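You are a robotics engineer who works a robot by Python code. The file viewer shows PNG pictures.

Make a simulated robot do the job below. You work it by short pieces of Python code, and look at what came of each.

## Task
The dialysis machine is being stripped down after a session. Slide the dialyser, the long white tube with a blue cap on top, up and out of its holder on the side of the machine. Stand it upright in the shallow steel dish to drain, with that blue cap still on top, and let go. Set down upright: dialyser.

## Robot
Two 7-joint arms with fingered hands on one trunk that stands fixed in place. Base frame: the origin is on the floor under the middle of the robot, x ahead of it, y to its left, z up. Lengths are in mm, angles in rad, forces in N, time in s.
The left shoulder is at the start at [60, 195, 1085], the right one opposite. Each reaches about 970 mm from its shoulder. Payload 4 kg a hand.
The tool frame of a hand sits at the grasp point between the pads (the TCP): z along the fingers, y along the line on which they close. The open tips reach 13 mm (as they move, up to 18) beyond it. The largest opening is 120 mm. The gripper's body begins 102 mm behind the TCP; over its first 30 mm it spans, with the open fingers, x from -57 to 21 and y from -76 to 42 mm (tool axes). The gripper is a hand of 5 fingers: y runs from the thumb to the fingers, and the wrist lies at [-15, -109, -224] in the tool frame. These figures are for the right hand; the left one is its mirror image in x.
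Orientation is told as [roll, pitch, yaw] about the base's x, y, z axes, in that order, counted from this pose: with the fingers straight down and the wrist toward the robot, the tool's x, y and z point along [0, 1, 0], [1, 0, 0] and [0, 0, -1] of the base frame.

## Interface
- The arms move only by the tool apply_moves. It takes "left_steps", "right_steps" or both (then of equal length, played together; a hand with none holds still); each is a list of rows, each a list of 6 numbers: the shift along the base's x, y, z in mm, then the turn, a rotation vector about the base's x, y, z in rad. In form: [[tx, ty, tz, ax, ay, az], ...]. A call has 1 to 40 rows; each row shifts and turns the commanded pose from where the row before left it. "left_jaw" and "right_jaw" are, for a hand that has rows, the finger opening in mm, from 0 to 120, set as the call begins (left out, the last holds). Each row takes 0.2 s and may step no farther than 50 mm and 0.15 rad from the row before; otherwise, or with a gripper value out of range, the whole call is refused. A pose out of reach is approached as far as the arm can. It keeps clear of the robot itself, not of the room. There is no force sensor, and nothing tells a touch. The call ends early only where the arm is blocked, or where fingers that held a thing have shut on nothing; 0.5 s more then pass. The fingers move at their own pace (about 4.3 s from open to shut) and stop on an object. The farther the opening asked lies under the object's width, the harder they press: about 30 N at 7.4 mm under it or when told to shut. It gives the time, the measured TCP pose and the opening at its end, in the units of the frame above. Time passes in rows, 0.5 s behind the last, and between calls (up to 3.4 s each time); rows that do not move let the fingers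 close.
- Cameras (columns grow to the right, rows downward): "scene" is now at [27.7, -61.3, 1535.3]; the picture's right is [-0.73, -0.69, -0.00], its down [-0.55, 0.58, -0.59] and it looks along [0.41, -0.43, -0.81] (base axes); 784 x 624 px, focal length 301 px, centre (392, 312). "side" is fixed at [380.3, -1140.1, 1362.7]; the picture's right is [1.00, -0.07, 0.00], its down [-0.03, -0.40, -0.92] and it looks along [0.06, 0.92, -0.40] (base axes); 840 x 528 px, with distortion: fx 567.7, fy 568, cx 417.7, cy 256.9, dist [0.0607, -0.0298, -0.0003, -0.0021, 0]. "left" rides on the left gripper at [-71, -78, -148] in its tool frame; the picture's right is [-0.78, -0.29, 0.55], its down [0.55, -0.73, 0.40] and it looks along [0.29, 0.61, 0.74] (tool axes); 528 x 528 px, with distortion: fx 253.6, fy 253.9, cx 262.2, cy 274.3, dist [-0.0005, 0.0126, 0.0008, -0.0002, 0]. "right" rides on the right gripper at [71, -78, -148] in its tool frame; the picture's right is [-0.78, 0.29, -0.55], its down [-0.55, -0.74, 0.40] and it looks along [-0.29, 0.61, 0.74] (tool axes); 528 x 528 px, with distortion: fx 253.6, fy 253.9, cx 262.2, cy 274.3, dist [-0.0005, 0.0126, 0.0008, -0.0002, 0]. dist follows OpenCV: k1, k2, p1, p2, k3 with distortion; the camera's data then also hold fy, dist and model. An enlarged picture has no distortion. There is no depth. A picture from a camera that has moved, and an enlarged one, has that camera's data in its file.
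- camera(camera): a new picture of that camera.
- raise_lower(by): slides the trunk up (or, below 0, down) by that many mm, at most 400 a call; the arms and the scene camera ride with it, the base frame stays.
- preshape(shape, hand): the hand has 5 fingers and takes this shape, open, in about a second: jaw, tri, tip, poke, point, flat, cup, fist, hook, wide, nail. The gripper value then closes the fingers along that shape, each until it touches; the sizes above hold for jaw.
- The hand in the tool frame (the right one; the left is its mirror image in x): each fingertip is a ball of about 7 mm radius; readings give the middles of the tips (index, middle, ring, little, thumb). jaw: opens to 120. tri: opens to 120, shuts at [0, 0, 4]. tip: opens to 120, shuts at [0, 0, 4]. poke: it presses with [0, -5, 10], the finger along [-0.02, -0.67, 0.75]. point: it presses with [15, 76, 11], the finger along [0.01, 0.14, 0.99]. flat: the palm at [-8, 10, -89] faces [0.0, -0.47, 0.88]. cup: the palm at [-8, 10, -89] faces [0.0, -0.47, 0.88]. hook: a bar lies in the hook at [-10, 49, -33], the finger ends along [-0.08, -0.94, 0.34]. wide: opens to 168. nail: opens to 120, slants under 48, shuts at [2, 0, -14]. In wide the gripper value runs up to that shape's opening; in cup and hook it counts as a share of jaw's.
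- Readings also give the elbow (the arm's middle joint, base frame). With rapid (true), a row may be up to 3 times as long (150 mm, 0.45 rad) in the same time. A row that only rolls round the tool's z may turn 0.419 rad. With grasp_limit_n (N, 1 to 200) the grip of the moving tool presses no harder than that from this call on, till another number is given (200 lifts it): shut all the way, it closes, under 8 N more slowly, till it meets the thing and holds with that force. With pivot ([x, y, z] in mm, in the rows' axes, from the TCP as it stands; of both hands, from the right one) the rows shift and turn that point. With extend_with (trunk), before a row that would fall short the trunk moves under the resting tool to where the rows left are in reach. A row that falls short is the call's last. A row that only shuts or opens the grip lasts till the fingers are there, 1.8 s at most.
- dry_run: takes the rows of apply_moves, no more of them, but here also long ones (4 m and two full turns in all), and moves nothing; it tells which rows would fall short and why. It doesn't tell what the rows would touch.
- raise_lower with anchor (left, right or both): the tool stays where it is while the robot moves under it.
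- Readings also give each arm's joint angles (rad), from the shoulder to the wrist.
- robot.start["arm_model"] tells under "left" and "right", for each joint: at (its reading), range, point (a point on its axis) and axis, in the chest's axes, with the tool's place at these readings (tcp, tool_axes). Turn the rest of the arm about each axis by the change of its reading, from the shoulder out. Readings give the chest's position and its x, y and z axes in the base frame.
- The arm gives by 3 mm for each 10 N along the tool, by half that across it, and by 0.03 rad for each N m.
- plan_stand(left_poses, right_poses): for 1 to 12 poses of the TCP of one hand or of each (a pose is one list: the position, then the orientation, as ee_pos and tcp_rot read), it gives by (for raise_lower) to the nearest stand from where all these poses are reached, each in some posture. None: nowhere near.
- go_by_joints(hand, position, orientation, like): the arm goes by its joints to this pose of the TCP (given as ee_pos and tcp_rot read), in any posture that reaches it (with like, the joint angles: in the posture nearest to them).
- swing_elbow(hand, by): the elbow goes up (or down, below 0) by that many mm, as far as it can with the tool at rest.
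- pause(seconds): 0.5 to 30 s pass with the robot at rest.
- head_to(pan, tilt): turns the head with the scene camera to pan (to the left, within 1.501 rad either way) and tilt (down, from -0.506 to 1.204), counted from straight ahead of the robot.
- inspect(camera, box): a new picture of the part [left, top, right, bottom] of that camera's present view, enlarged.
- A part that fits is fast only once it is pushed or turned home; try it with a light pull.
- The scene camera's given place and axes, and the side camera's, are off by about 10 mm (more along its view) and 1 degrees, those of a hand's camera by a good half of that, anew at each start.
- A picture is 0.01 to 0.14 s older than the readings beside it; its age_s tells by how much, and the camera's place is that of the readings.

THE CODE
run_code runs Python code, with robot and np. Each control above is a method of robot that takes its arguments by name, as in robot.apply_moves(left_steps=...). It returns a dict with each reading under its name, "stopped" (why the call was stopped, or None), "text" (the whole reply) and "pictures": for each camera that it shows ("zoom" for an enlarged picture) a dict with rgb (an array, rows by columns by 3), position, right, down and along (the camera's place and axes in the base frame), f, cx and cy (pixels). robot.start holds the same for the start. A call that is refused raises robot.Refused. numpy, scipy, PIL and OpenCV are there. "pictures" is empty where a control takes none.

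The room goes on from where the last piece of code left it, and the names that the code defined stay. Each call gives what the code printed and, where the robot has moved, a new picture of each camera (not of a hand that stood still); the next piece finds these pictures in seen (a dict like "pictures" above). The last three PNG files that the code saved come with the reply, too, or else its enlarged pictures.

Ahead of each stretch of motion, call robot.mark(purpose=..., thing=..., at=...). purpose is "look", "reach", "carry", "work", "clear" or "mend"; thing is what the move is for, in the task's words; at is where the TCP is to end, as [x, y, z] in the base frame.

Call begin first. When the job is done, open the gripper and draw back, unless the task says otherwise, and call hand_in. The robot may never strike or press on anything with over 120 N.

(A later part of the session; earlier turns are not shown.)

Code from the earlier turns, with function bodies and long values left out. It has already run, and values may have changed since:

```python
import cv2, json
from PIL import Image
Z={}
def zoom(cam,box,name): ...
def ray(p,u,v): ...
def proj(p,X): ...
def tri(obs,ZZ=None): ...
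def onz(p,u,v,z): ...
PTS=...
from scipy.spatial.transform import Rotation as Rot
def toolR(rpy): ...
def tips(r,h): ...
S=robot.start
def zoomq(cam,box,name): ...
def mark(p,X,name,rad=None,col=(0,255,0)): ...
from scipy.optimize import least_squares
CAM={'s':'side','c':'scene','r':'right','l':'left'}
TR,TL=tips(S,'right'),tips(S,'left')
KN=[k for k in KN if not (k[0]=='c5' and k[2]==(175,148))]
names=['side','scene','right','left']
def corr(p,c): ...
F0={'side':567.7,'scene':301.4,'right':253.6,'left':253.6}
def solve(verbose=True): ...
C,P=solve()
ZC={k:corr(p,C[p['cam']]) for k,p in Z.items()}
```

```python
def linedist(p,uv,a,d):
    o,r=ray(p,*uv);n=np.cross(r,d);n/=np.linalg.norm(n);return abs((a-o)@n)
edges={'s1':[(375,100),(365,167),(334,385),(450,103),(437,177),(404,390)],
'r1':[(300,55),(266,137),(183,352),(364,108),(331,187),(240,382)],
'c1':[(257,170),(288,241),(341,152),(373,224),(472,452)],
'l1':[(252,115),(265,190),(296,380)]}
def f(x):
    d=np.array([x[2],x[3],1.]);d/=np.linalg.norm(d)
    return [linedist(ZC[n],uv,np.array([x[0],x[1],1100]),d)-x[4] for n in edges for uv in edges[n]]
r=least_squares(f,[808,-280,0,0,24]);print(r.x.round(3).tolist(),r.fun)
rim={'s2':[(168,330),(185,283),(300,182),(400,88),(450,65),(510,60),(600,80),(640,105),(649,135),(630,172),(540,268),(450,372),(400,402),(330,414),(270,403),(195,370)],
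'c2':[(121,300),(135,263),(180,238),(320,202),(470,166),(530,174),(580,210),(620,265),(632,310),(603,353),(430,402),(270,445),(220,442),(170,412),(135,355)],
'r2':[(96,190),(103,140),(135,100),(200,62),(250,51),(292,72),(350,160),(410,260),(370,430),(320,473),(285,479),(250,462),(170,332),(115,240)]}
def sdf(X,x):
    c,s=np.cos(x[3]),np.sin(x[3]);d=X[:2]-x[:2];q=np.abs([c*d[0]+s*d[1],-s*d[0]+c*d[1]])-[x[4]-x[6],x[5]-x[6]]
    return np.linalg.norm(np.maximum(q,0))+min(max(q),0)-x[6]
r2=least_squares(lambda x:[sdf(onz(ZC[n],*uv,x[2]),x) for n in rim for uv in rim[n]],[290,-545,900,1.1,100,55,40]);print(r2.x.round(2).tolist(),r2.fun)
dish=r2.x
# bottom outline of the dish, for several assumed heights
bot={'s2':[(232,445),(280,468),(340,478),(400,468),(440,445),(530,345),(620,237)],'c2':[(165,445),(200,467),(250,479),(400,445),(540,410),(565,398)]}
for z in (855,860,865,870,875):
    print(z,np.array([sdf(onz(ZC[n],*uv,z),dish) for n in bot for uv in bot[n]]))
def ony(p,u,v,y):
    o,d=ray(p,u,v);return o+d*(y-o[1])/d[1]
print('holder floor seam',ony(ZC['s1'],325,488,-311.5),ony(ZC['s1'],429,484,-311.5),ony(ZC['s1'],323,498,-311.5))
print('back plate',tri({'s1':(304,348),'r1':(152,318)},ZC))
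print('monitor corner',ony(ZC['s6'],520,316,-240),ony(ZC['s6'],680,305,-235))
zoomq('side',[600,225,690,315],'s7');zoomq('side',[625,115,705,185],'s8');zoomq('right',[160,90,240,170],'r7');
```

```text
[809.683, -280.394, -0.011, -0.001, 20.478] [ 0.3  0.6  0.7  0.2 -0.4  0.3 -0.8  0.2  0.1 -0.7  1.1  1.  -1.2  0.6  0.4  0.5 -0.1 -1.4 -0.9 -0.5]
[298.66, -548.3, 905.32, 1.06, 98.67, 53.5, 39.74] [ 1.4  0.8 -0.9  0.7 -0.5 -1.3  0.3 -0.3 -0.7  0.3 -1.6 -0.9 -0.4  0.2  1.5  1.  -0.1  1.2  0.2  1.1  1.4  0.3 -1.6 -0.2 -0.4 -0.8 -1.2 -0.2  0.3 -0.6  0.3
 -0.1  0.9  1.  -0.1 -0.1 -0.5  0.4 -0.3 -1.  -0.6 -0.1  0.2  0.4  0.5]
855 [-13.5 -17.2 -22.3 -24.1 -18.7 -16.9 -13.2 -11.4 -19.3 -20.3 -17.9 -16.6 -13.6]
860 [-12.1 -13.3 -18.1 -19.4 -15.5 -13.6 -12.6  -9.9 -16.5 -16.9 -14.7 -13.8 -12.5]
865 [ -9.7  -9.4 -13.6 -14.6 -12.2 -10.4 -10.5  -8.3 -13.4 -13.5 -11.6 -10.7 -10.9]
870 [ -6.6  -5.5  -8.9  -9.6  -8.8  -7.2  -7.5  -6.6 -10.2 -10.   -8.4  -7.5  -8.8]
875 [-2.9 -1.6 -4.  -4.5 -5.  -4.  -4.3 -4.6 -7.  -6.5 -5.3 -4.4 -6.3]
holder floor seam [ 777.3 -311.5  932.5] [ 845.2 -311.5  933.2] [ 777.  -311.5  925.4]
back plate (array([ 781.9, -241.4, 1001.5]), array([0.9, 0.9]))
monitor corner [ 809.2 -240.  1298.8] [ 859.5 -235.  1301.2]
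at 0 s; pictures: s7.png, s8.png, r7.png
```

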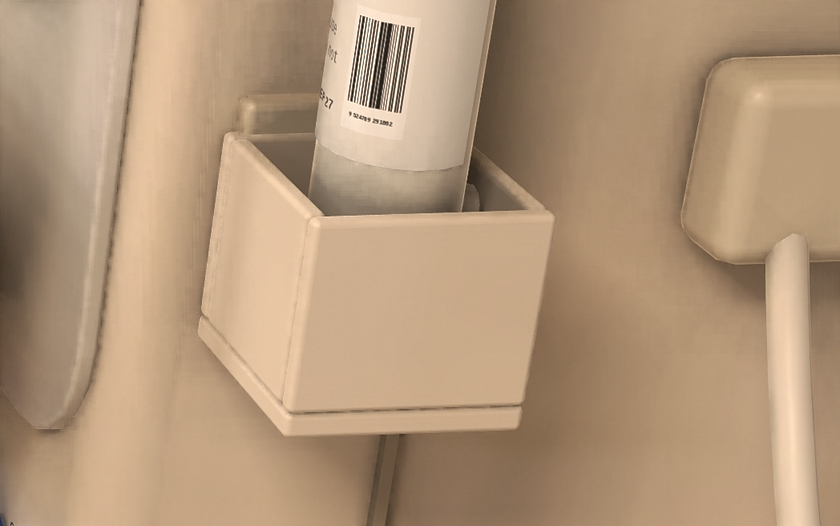

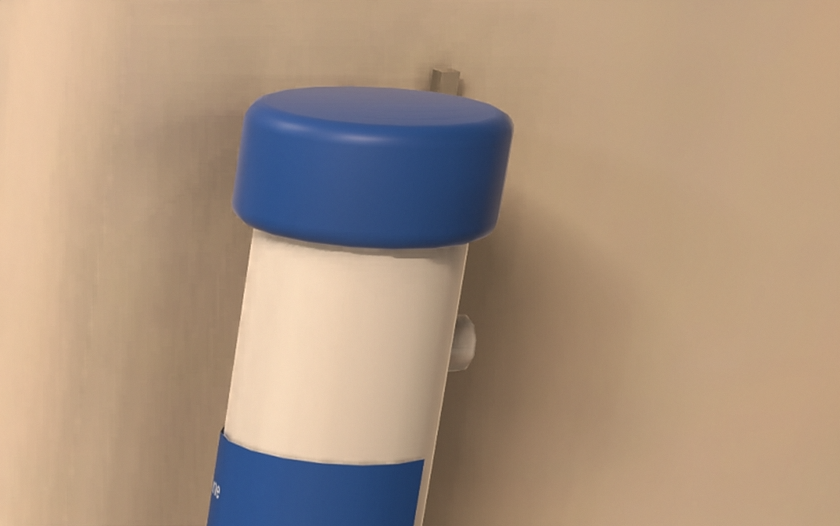

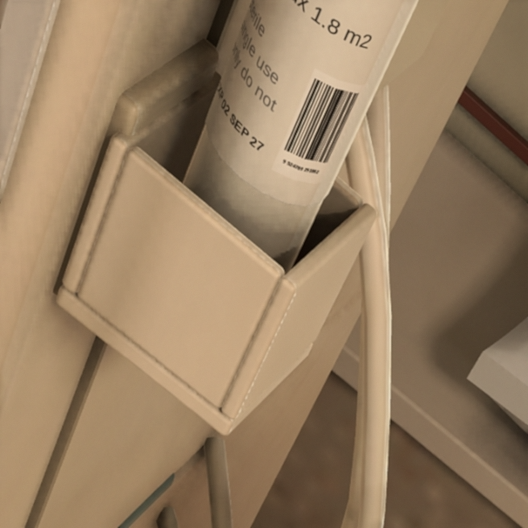

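```python
from scipy.spatial.transform import Slerp
def Rg(a_deg): return toolR([np.pi/2,0,-np.radians(a_deg)])
def rows_from(ps,Rs):
    return [list(map(float,np.r_[ps[i+1]-ps[i],Rot.from_matrix(Rs[i+1]@Rs[i].T).as_rotvec()])) for i in range(len(ps)-1)]
def ease(n):
    t=np.linspace(0,1,n+1);return t*t*(3-2*t)
def bez(Pc,t):
    Pc=[np.array(p,float) for p in Pc]
    while len(Pc)>1: Pc=[a*(1-t)+b*t for a,b in zip(Pc[:-1],Pc[1:])]
    return Pc[0]
def path(Pc,Ra,Rb,n):
    s=ease(n);sl=Slerp([0,1],Rot.from_matrix([Ra,Rb]))
    return rows_from([bez(Pc,t) for t in s],list(sl(s).as_matrix()))
p0=np.array(S['right_ee_pos']);Rs0=toolR(S['right_tcp_rot'])
G=np.array([809.7,-280.4,1100.])
for a,b in [(35,35),(35,55),(35,75),(35,90)]:
    Ra,Rb=Rg(a),Rg(b)
    pre=G-85*Ra[:,2]
    D=np.array([298.7,-548.3,1035])
    ps=[p0,pre,G,G+[0,0,80],G+[-60,-90,85],D+[0,0,70],D,D-90*Rb[:,2]]
    Rs=[Rs0,Ra,Ra,Ra,Ra,Rb,Rb,Rb]
    r=robot.dry_run(right_steps=rows_from(ps,Rs))
    print(a,b,r['text'],[k for k in r])
print('monitor edge',tri({'s6':(503,91),'c3':(275,111)},ZC))
for y in (-280,-270,-260): print('port',ony(ZC['s8'],470,343,y),ony(ZC['s7'],474,203,y))
```

```text
35 35 every row is in reach
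right fingertips at the last pose, as now bent (base frame): [[303.0, -655.0, 1042.0], [303.0, -655.0, 1025.0], [301.0, -659.0, 1008.0], [291.0, -675.0, 993.0], [191.0, -580.0, 1036.0]] ['stopped', 'text', 'every row is in reach', 'right fingertips at the last pose, as now bent (base frame)', 'pictures']
35 55 every row is in reach
right fingertips at the last pose, as now bent (base frame): [[266.0, -650.0, 1042.0], [266.0, -650.0, 1025.0], [262.0, -654.0, 1008.0], [248.0, -665.0, 993.0], [186.0, -542.0, 1036.0]] ['stopped', 'text', 'every row is in reach', 'right fingertips at the last pose, as now bent (base frame)', 'pictures']
35 75 every row is in reach
right fingertips at the last pose, as now bent (base frame): [[232.0, -633.0, 1042.0], [232.0, -633.0, 1025.0], [227.0, -636.0, 1008.0], [210.0, -641.0, 993.0], [194.0, -505.0, 1036.0]] ['stopped', 'text', 'every row is in reach', 'right fingertips at the last pose, as now bent (base frame)', 'pictures']
35 90 every row is in reach
right fingertips at the last pose, as now bent (base frame): [[212.0, -614.0, 1042.0], [212.0, -614.0, 1025.0], [207.0, -615.0, 1008.0], [189.0, -616.0, 993.0], [209.0, -480.0, 1036.0]] ['stopped', 'text', 'every row is in reach', 'right fingertips at the last pose, as now bent (base frame)', 'pictures']
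monitor edge (array([ 801.1, -224.5, 1359.2]), array([0.2, 0.2]))
Traceback (most recent call last):
  File "code11", line 26, in <module>
    for y in (-280,-270,-260): print('port',ony(ZC['s8'],470,343,y),ony(ZC['s7'],474,203,y))
                                                ~~^^^^^^
KeyError: 's8'
at 0 s; pictures: scene, side
```

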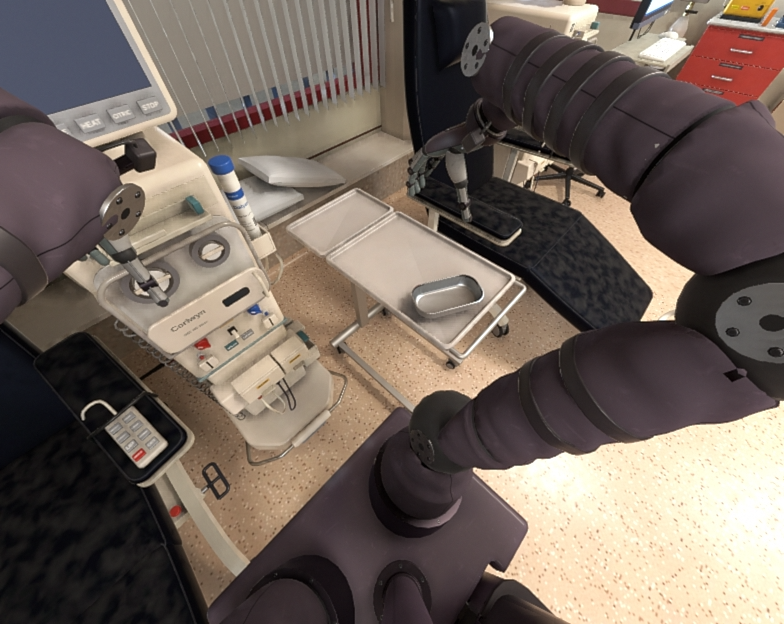

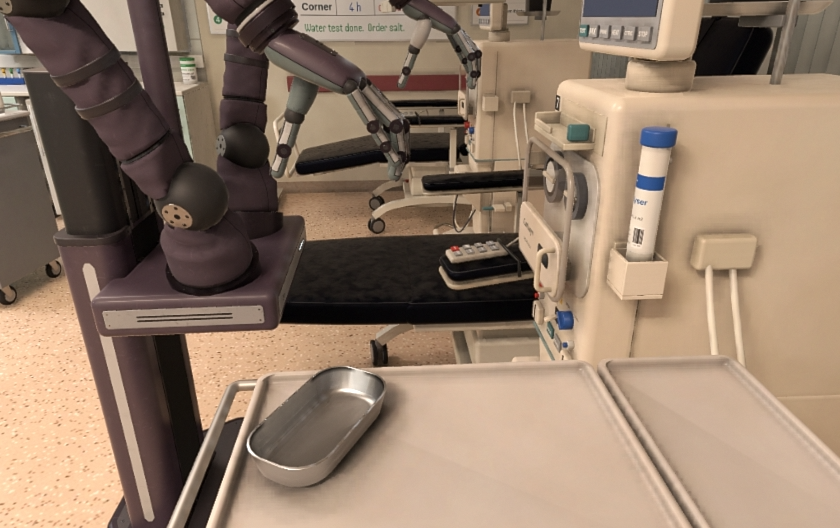

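```python
ZC={k:corr(p,C[p['cam']]) for k,p in Z.items()}
for y in (-280,-270,-260): print('port',ony(ZC['s8'],470,343,y),ony(ZC['s7'],474,203,y))
RA=Rg(35)
pre=G-65*RA[:,2]
rows=path([p0,p0+[150,20,-25],pre-110*RA[:,2]+[-30,0,0],pre],Rs0,RA,19)
print(np.linalg.norm(np.array(rows)[:,:3],axis=1).max(),np.linalg.norm(np.array(rows)[:,3:],axis=1).max())
d=robot.dry_run(right_steps=rows);print(d['text'])
if 'every row is in reach' in d['text']:
    robot.mark(purpose='reach',thing='dialyser',at=G.tolist())
    r=robot.apply_moves(right_steps=rows,right_jaw=70)
    print(r['text']);last=r
```

```text
port [ 836.7 -280.  1152.5] [ 837.3 -280.   982.9]
port [ 842. -270. 1150.] [ 842.6 -270.   978.5]
port [ 847.3 -260.  1147.6] [ 847.8 -260.   974.1]
41.351273166177926 0.13079878411948564
every row is in reach
right fingertips at the last pose, as now bent (base frame): [[828.0, -366.0, 1107.0], [828.0, -366.0, 1090.0], [826.0, -371.0, 1073.0], [817.0, -386.0, 1058.0], [717.0, -292.0, 1101.0]]
time_s: 5.0
left_ee_pos: [489.7, -18.8, 1247.1]
left_tcp_rot: [0.003, 0.001, 0.0]
left_opening: 119.5
left_shape: jaw
left_fingertips: [[-5.9, 66.9, 4.7], [11.2, 66.9, 5.0], [28.8, 68.3, -0.9], [42.7, 69.2, -18.8], [-0.5, -67.5, 2.4]]
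left_joint angles: [-0.876, 0.143, 0.014, 1.794, -0.787, 1.133, 1.093]
left_elbow: [114.3, 248.5, 1433.0]
right_ee_pos: [770.0, -331.1, 1101.0]
right_tcp_rot: [1.568, 0.003, -0.613]
right_opening: 70.4
right_shape: jaw
right_fingertips: [[7.3, 41.4, 4.8], [-11.3, 43.0, 5.0], [-27.0, 43.9, -0.7], [-42.1, 46.3, -15.3], [1.0, -43.4, 3.4]]
right_joint angles: [0.339, 0.627, -0.222, 1.396, 1.937, 0.895, -0.813]
right_elbow: [282.0, -368.6, 1304.7]
right joints allow a turn about the tool's z of: [1.92, -1.745]
trunk travel left (down, up): [-507.0, 83.0]
chest position: [1.8, -1.7, 1085.6]
chest axes: [[1.0, 0.0, -0.0017], [0.0, 1.0, 0.001], [0.0017, -0.001, 1.0]]
head pan, tilt: [-0.812, 0.935]
at 5 s; pictures: scene, right, side
```

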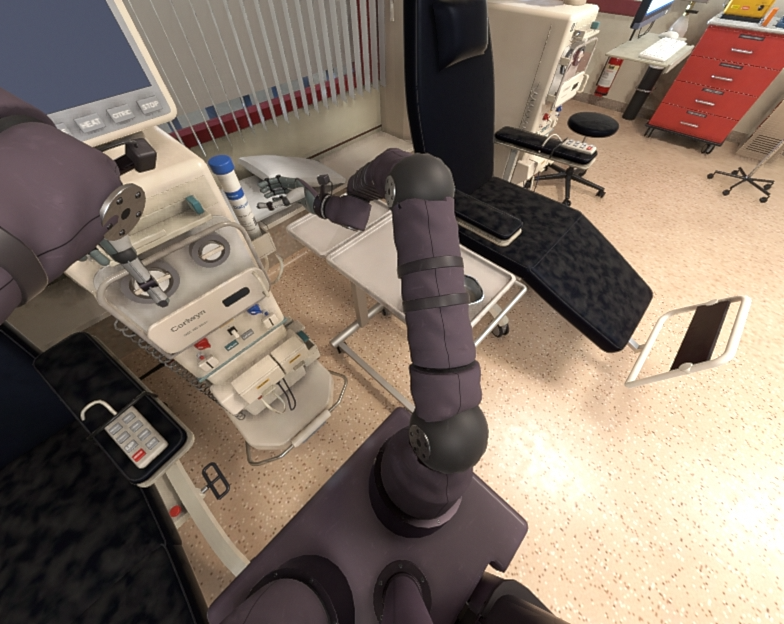

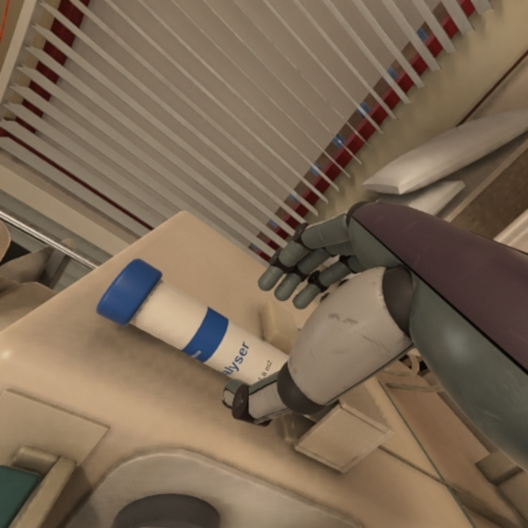

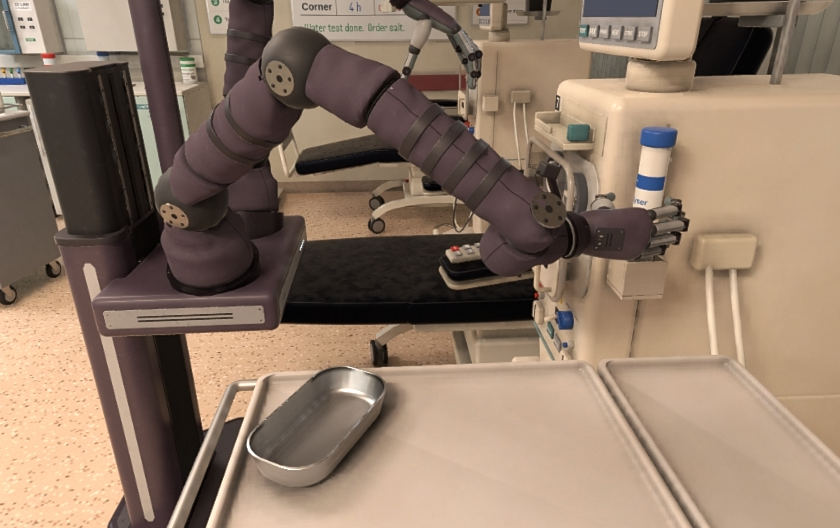

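```python
def zc(cam,box,name):
    p=zoomq(cam,box,name);ZC[name]=corr(p,C[cam]);return ZC[name]
def circ(c,rad,d=(0,0,1)):
    d=np.array(d,float);d/=np.linalg.norm(d);u=np.cross(d,[0,1,0]);u/=np.linalg.norm(u);v=np.cross(d,u)
    t=np.linspace(0,2*np.pi,40);return np.array(c)+rad*(np.outer(np.cos(t),u)+np.outer(np.sin(t),v))
def overlay(name,curves,T=None):
    p=ZC[name];im=p['rgb'].copy()
    for c in curves:
        cv2.polylines(im,[(proj(p,c)*16).astype(np.int32)],False,(255,60,0),1,cv2.LINE_AA,4)
    q=dict(p);q['rgb']=im
    if T is not None: mark(q,T,name,7)
    else: Image.fromarray(im).save(name+'.png')
cur=[circ([808.6,-280.5,1200],24),circ([808.9,-280.5,1175],25),circ([809.7,-280.4,1100],20.5),np.array([P[k] for k in('h_mm_top','h_mm_bot','h_mp_bot','h_mp_top','h_mm_top','h_pm_top')])]
T=tips(last,'right')
zc('right',[80,190,400,510],'r8');overlay('r8',cur,T)
zc('scene',[190,140,340,270],'c8');overlay('c8',cur,T)
zc('side',[560,110,760,310],'s9');overlay('s9',cur,T)
```

```text
at 5 s; pictures: r8.png, c8.png, s9.png
```

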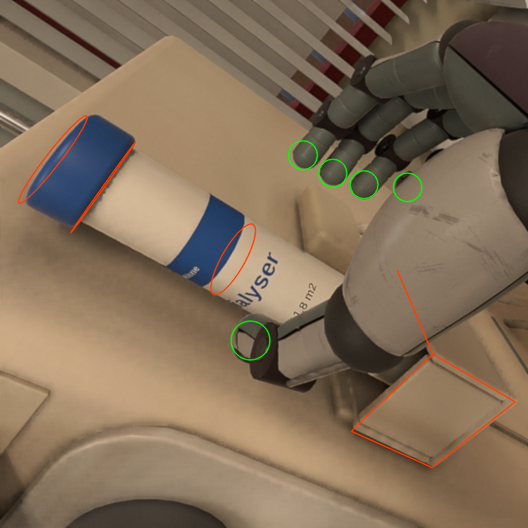

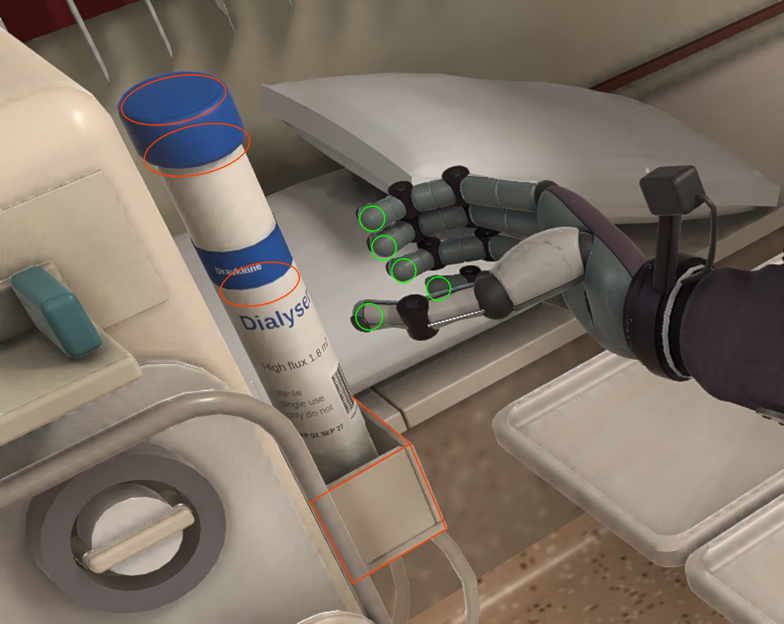

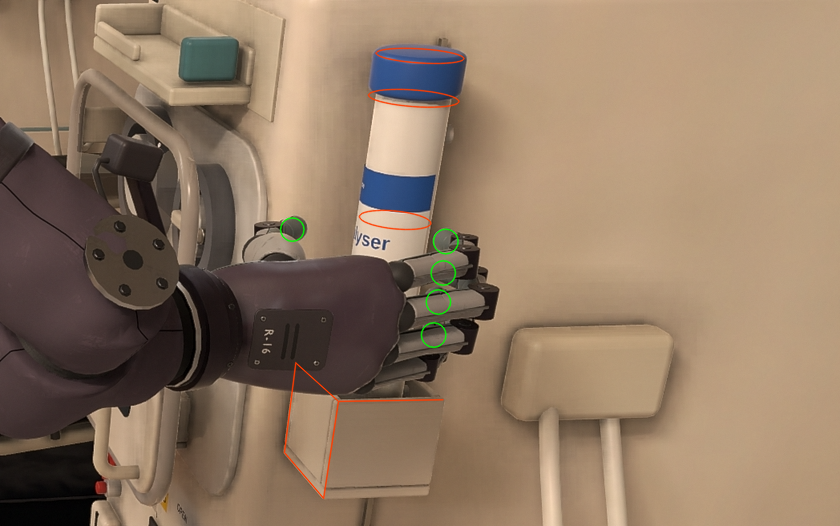

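```python
def pose(r): return np.array(r['right_ee_pos']),toolR(r['right_tcp_rot'])
def brief(r):
    for k in ('stopped','time_s','right_ee_pos','right_tcp_rot','right_opening','right_fingertips','right_joint angles','right_elbow','chest position'): print(k,np.round(r[k],3).tolist() if r[k] is not None and not isinstance(r[k],str) else r[k])
pc,Rc=pose(last)
G=np.array([810.0,-280.4,1100.5])+0.5*RA[:,2]
robot.mark(purpose='reach',thing='dialyser',at=G.tolist())
r=robot.apply_moves(right_steps=path([pc,G],RA,RA,7));brief(r);last=r
pc,Rc=pose(r)
if r['stopped'] is None and np.linalg.norm(pc-G)<4:
    r=robot.apply_moves(right_steps=[[0]*6],right_jaw=0,grasp_limit_n=25);brief(r);last=r
T=tips(last,'right')
zc('right',[60,130,400,470],'r9');overlay('r9',cur,T)
zc('scene',[180,140,330,270],'c9');overlay('c9',cur,T)
zc('side',[560,110,760,310],'s10');overlay('s10',cur,T)
```

```text
stopped None
time_s 6.8
right_ee_pos [810.4, -281.3, 1099.8]
right_tcp_rot [1.568, -0.001, -0.613]
right_opening 70.4
right_fingertips [[7.3, 41.4, 4.8], [-11.3, 43.0, 5.0], [-27.0, 43.9, -0.7], [-42.1, 46.3, -15.3], [1.0, -43.4, 3.4]]
right_joint angles [0.271, 0.696, -0.185, 1.33, 2.0, 0.801, -0.855]
right_elbow [305.7, -350.5, 1290.7]
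chest position [2.0, -1.6, 1085.6]
stopped None
time_s 8.8
right_ee_pos [810.5, -280.8, 1100.1]
right_tcp_rot [1.566, -0.003, -0.613]
right_opening 40.7
right_fingertips [[5.2, 27.5, 4.9], [-11.1, 28.3, 3.9], [-28.8, 27.8, 0.0], [-41.6, 24.9, -15.7], [1.6, -31.9, 3.8]]
right_joint angles [0.271, 0.695, -0.185, 1.33, 2.0, 0.801, -0.859]
right_elbow [305.7, -350.5, 1290.7]
chest position [2.0, -1.6, 1085.6]
at 9 s; pictures: scene, right, side, r9.png, c9.png, s10.png
```

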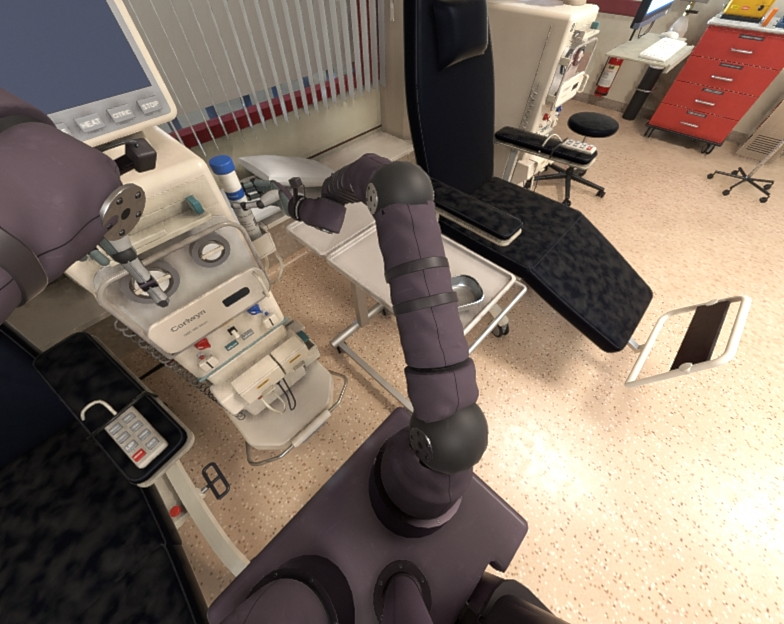

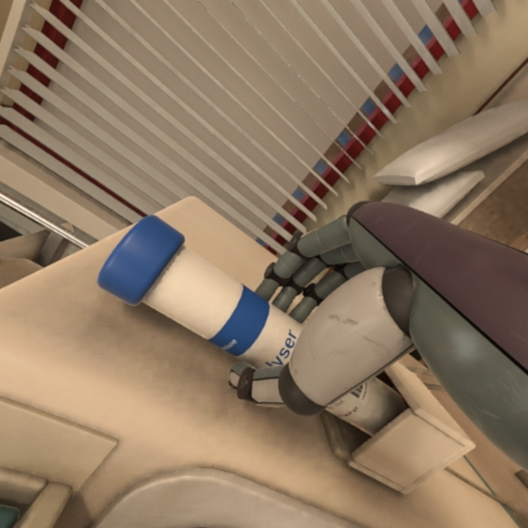

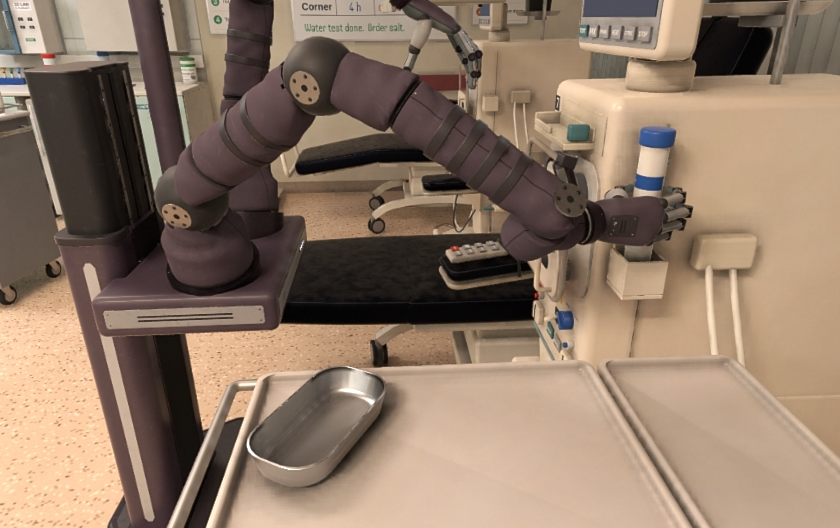

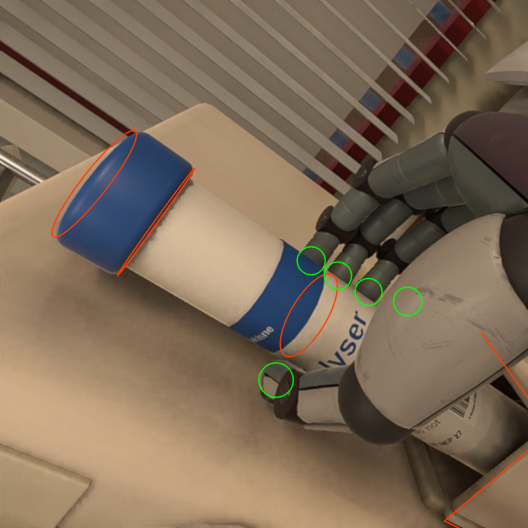

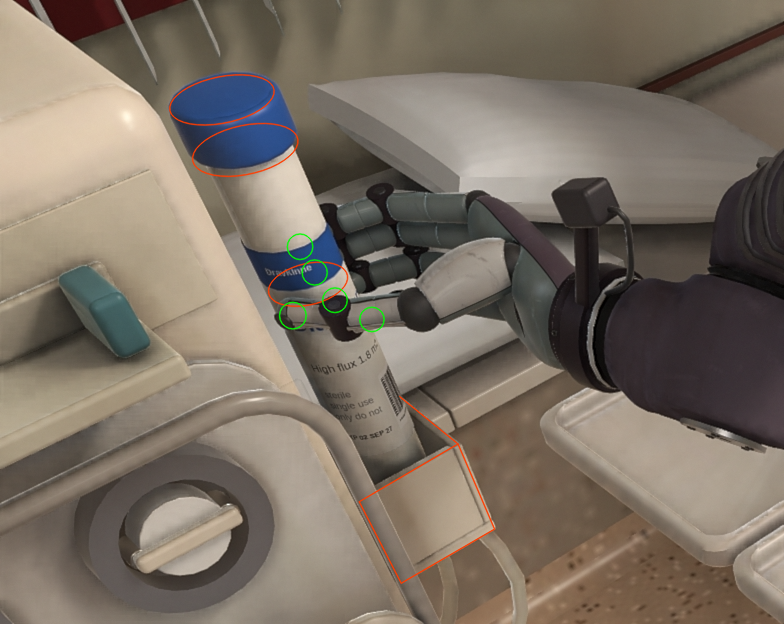

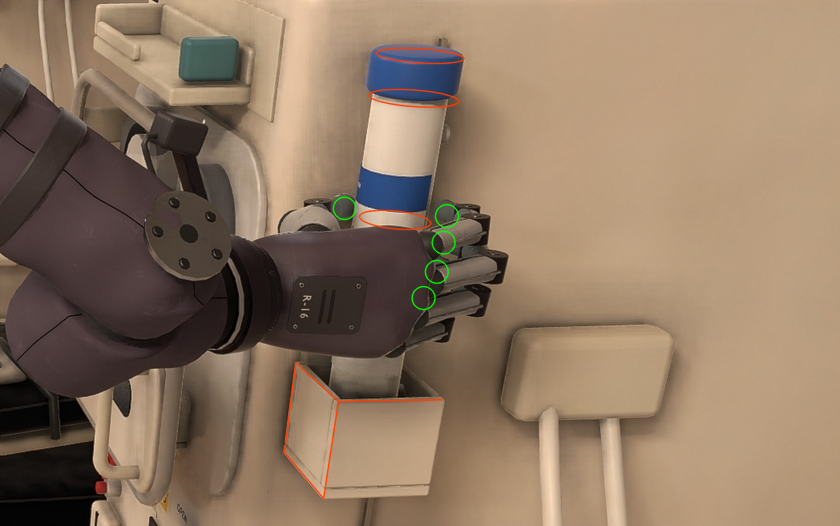

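```python
grasp=last
pc,Rc=pose(last)
L=pc+[0,0,80]
robot.mark(purpose='carry',thing='dialyser',at=L.tolist())
r=robot.apply_moves(right_steps=path([pc,L],RA,RA,9));brief(r);last=r
zc('right',[60,130,400,470],'r10')
zc('scene',[160,105,330,270],'c10')
zc('side',[560,70,760,300],'s11');
```

```text
stopped None
time_s 11.0
right_ee_pos [810.2, -280.6, 1179.8]
right_tcp_rot [1.569, 0.0, -0.614]
right_opening 40.1
right_fingertips [[5.2, 27.5, 4.9], [-11.1, 28.3, 3.9], [-28.8, 27.8, 0.0], [-41.6, 24.9, -15.7], [-0.6, -31.9, 3.7]]
right_joint angles [0.206, 0.581, -0.183, 1.288, 1.861, 0.691, -0.663]
right_elbow [279.2, -339.3, 1325.1]
chest position [2.0, -1.6, 1085.6]
at 11 s; pictures: scene, right, side, r10.png, c10.png, s11.png
```

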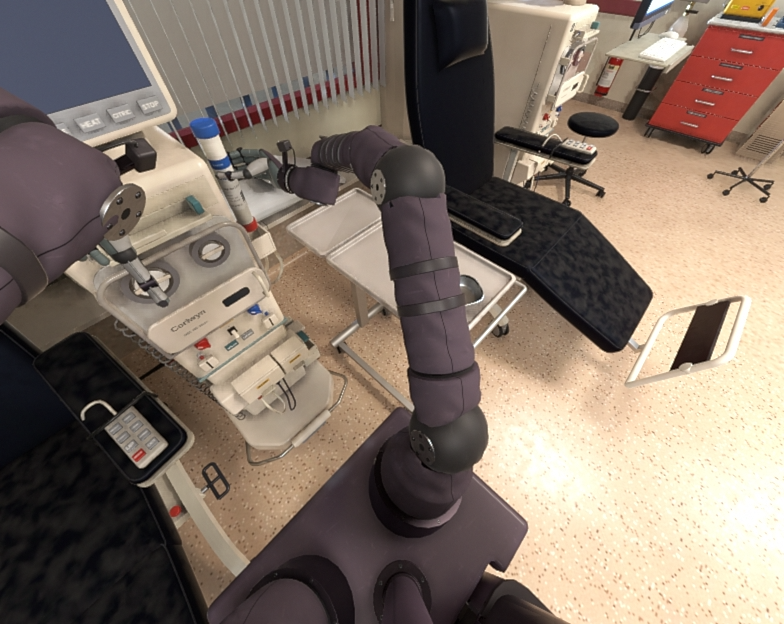

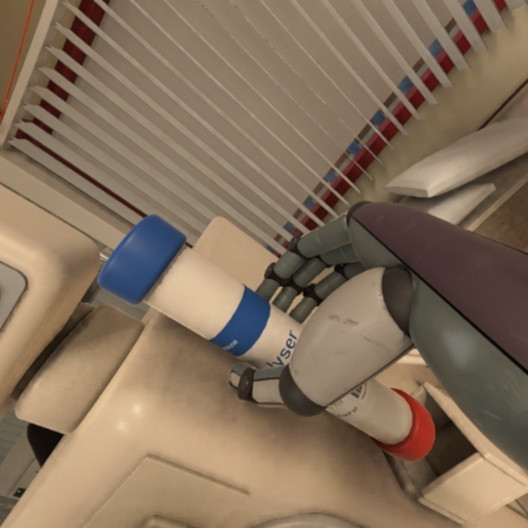

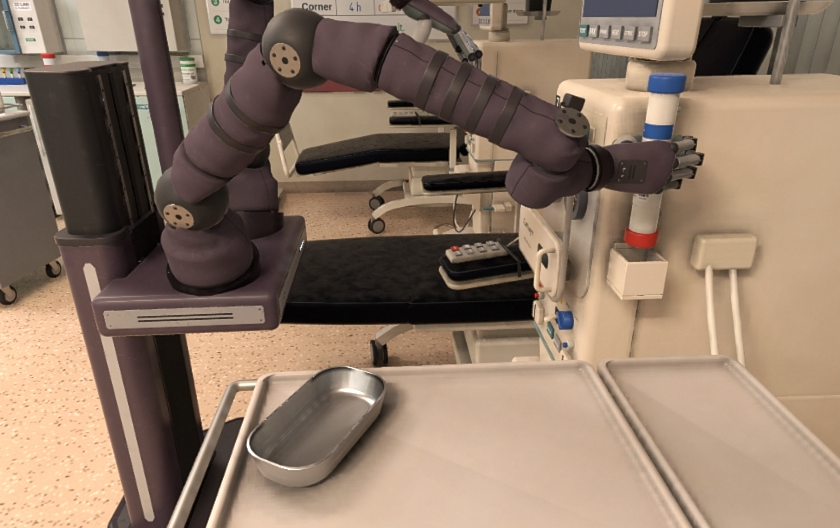

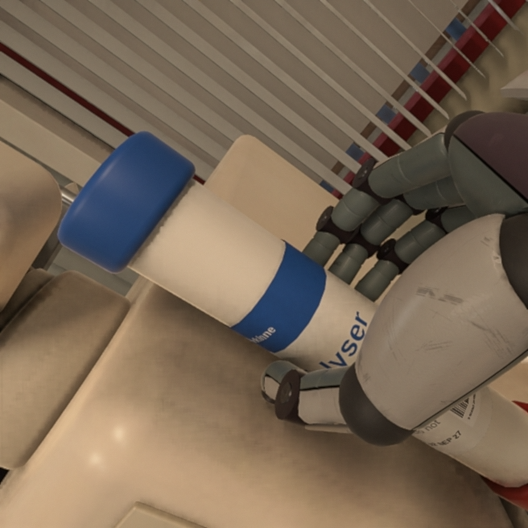

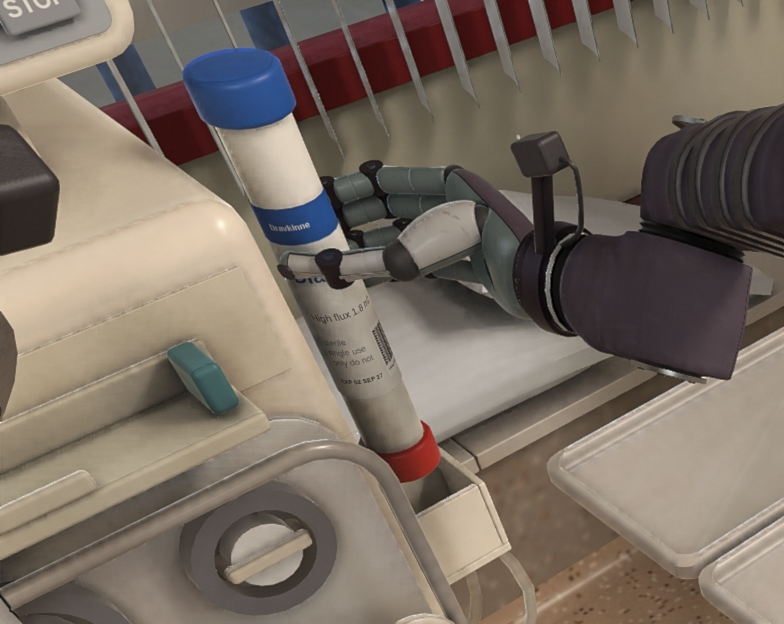

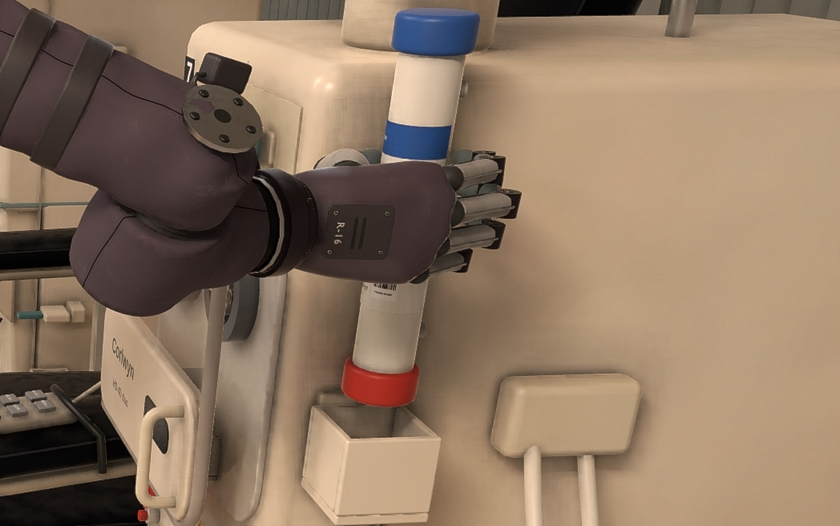

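```python
def fit_axis(edges,z0,xy):
    def f(x):
        d=np.array([x[2],x[3],1.]);d/=np.linalg.norm(d)
        return [linedist(ZC[n],uv,np.array([x[0],x[1],z0]),d)-x[4] for n in edges for uv in edges[n]]
    r=least_squares(f,[xy[0],xy[1],0,0,20]);print('axis',r.x.round(3).tolist(),r.fun);return r.x
# silhouettes of both coloured caps, fitted with a rounded cylinder model
def capmask(name,col,c):
    p=ZC[name];hsv=cv2.cvtColor(p['rgb'],cv2.COLOR_RGB2HSV).astype(int)
    m=((hsv[...,0]>98)&(hsv[...,0]<125)&(hsv[...,1]>60)) if col=='b' else (((hsv[...,0]<7)|(hsv[...,0]>175))&(hsv[...,1]>140))
    n,lab,st,ce=cv2.connectedComponentsWithStats(m.astype(np.uint8))
    q=proj(p,c)[0];k=min([i for i in range(1,n) if st[i,4]>150],key=lambda i:np.linalg.norm(ce[i]-q))
    pts=np.argwhere(lab==k)[:,::-1].astype(np.float32)
    return cv2.convexHull(pts).reshape(-1,2)
def capmodel(c,d,R,H):
    return np.vstack([circ(c+d*h,rr,d) for h,rr in((H/2,R-3.5),(H/2-1,R-1),(H/2-3.5,R),(-H/2+3.5,R),(-H/2+1,R-1),(-H/2,R-3.5))])
ang=np.linspace(0,2*np.pi,24,endpoint=False);DIR=np.stack([np.cos(ang),np.sin(ang)],1)
def fit_caps(bn,rn,cb,cr,draw=()):
    obs=[(n,0,(capmask(n,'b',cb)@DIR.T).max(0)) for n in bn]+[(n,1,(capmask(n,'r',cr)@DIR.T).max(0)) for n in rn]
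    def f(x):
        c=[x[:3],x[3:6]];d=c[0]-c[1];d=d/np.linalg.norm(d)
        return np.concatenate([((proj(ZC[n],capmodel(c[i],d,x[6],x[7]))@DIR.T).max(0)-s)*((c[i]-ZC[n]['position'])@ZC[n]['along'])/ZC[n]['f'] for n,i,s in obs])
    r=least_squares(f,np.r_[cb,cr,25,25],loss='cauchy',f_scale=0.7);x=r.x
    d=x[:3]-x[3:6];d/=np.linalg.norm(d)
    top,bot=x[:3]+d*x[7]/2,x[3:6]-d*x[7]/2
    print('top',top,'bottom',bot,'R,H',x[6:],'len',round(np.linalg.norm(top-bot),1),'lean deg',np.degrees(d[:2]).round(2).tolist(),'med res',np.median(abs(r.fun)).round(2))
    for n in draw: overlay(n,[circ(top,x[6]-2,d),circ(bot,x[6]-2,d),np.array([top,bot])])
    return top,bot,d
zc('right',[330,350,470,490],'r11')
pc,Rc=pose(last)
top,bot,dd=fit_caps(['s11','c10','r10'],['s11','c10','r11'],pc+[-2,0,88],pc+[0,0,-155],draw=['s11','c10','r11'])
bt=Rc.T@(bot-pc);dt=Rc.T@dd;print(bt,dt.round(4).tolist())
fit_caps(['s11','c10'],['s11','c10'],pc+[-2,0,88],pc+[0,0,-155]);
```

```text
top [ 806.8 -281.1 1281.2] bottom [ 809.  -277.8 1013.5] R,H [25.  23.7] len 267.8 lean deg [-0.47, -0.71] med res 0.78
[-166.3   -2.5    1.9] [0.9999, 0.0004, -0.0166]
top [ 806.7 -280.9 1281.4] bottom [ 810.5 -275.  1012.6] R,H [25.1 23.6] len 268.9 lean deg [-0.8, -1.25] med res 0.38
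at 11 s; pictures: s11.png, c10.png, r11.png
```

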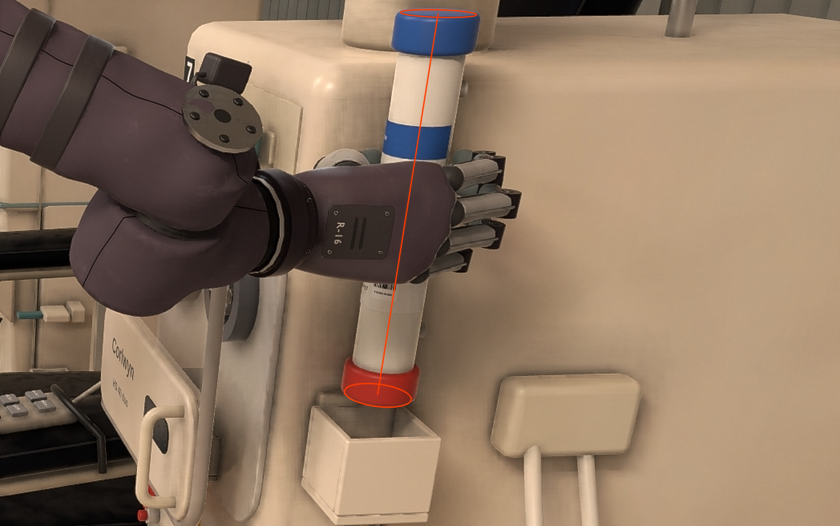

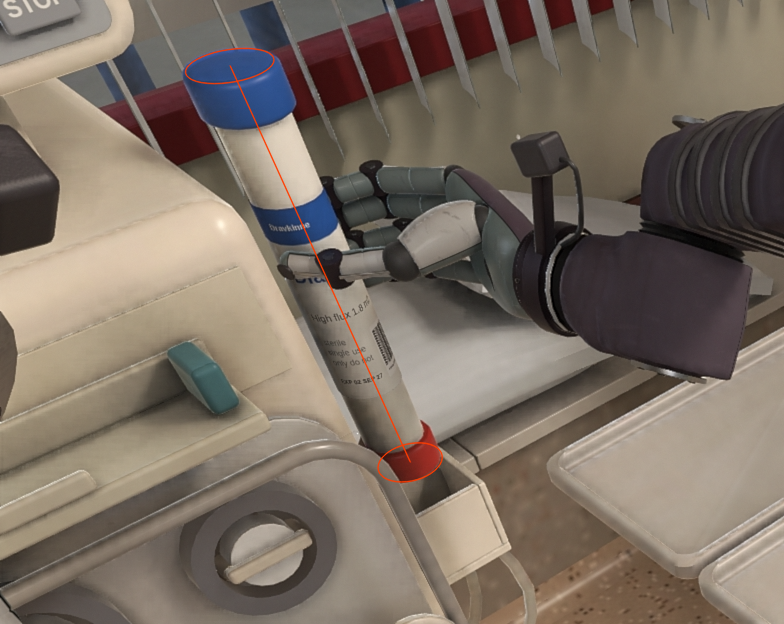

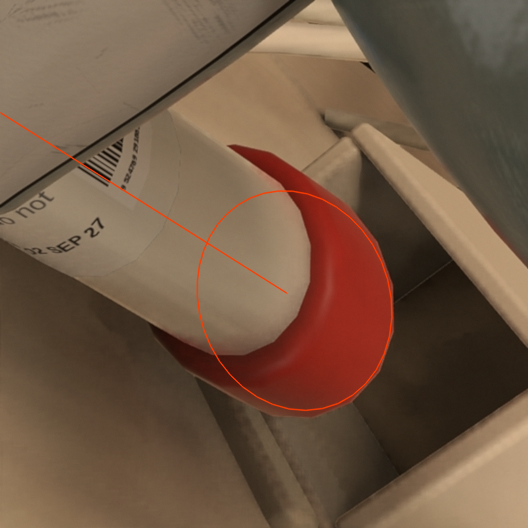

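```python
def arcpath(Pc,Ra,Rb,n,rot_end=1.0):
    tt=np.linspace(0,1,600);X=np.array([bez(Pc,t) for t in tt]);s=np.r_[0,np.cumsum(np.linalg.norm(np.diff(X,axis=0),axis=1))];s/=s[-1]
    e=ease(n);ps=[bez(Pc,np.interp(v,s,tt)) for v in e]
    sl=Slerp([0,1],Rot.from_matrix([Ra,Rb]))
    return rows_from(ps,list(sl(np.clip(e/rot_end,0,1)).as_matrix())),np.array(ps)
RB=Rg(62)
dt_=np.array([1,0,-0.010]);dt_/=np.linalg.norm(dt_)
RB=Rot.from_rotvec(np.cross(RB@dt_,[0,0,1])).as_matrix()@RB
H=np.array([dish[0],dish[1],888.])-RB@bt
rows,ps=arcpath([pc,pc+[-100,-140,8],H+[40,5,125],H+[0,0,125],H],RA,RB,23)
for p in ps[-9:]: print(round(np.linalg.norm(p[:2]-H[:2])),round(p[2]-166.4))
print(np.linalg.norm(np.array(rows)[:,:3],axis=1).max())
ok=all(p[2]-166.4>920 for p in ps if np.linalg.norm(p[:2]-H[:2])>15)
d=robot.dry_run(right_steps=rows);print(d['text'],ok)
if ok and 'every row is in reach' in d['text']:
    robot.mark(purpose='carry',thing='dialyser',at=(H-[0,0,21]).tolist())
    r=robot.apply_moves(right_steps=rows);brief(r);last=r;print(H)
    zc('side',[180,150,480,500],'s12');zc('side',[230,350,410,500],'s13');zc('right',[310,310,528,528],'r12')
```

```text
113 1001
76 994
44 982
19 963
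6 940
1 918
0 902
0 892
0 888
42.685654314715585
every row is in reach
right fingertips at the last pose, as now bent (base frame): [[317.0, -572.0, 1060.0], [317.0, -574.0, 1043.0], [313.0, -576.0, 1026.0], [298.0, -580.0, 1013.0], [289.0, -521.0, 1054.0]] True
stopped None
time_s 15.9
right_ee_pos [300.3, -550.2, 1055.5]
right_tcp_rot [1.561, -0.001, -1.082]
right_opening 39.6
right_fingertips [[5.2, 27.5, 4.9], [-11.1, 28.3, 3.9], [-27.2, 28.6, -0.1], [-42.5, 24.8, -14.5], [-0.5, -31.6, 4.0]]
right_joint angles [0.908, 0.264, -0.794, 2.091, 1.773, 1.693, -1.044]
right_elbow [111.9, -412.5, 1361.6]
chest position [-0.0, -1.2, 1084.8]
[ 299.6 -550.7 1054.4]
at 16 s; pictures: scene, right, side, s12.png, s13.png, r12.png
```

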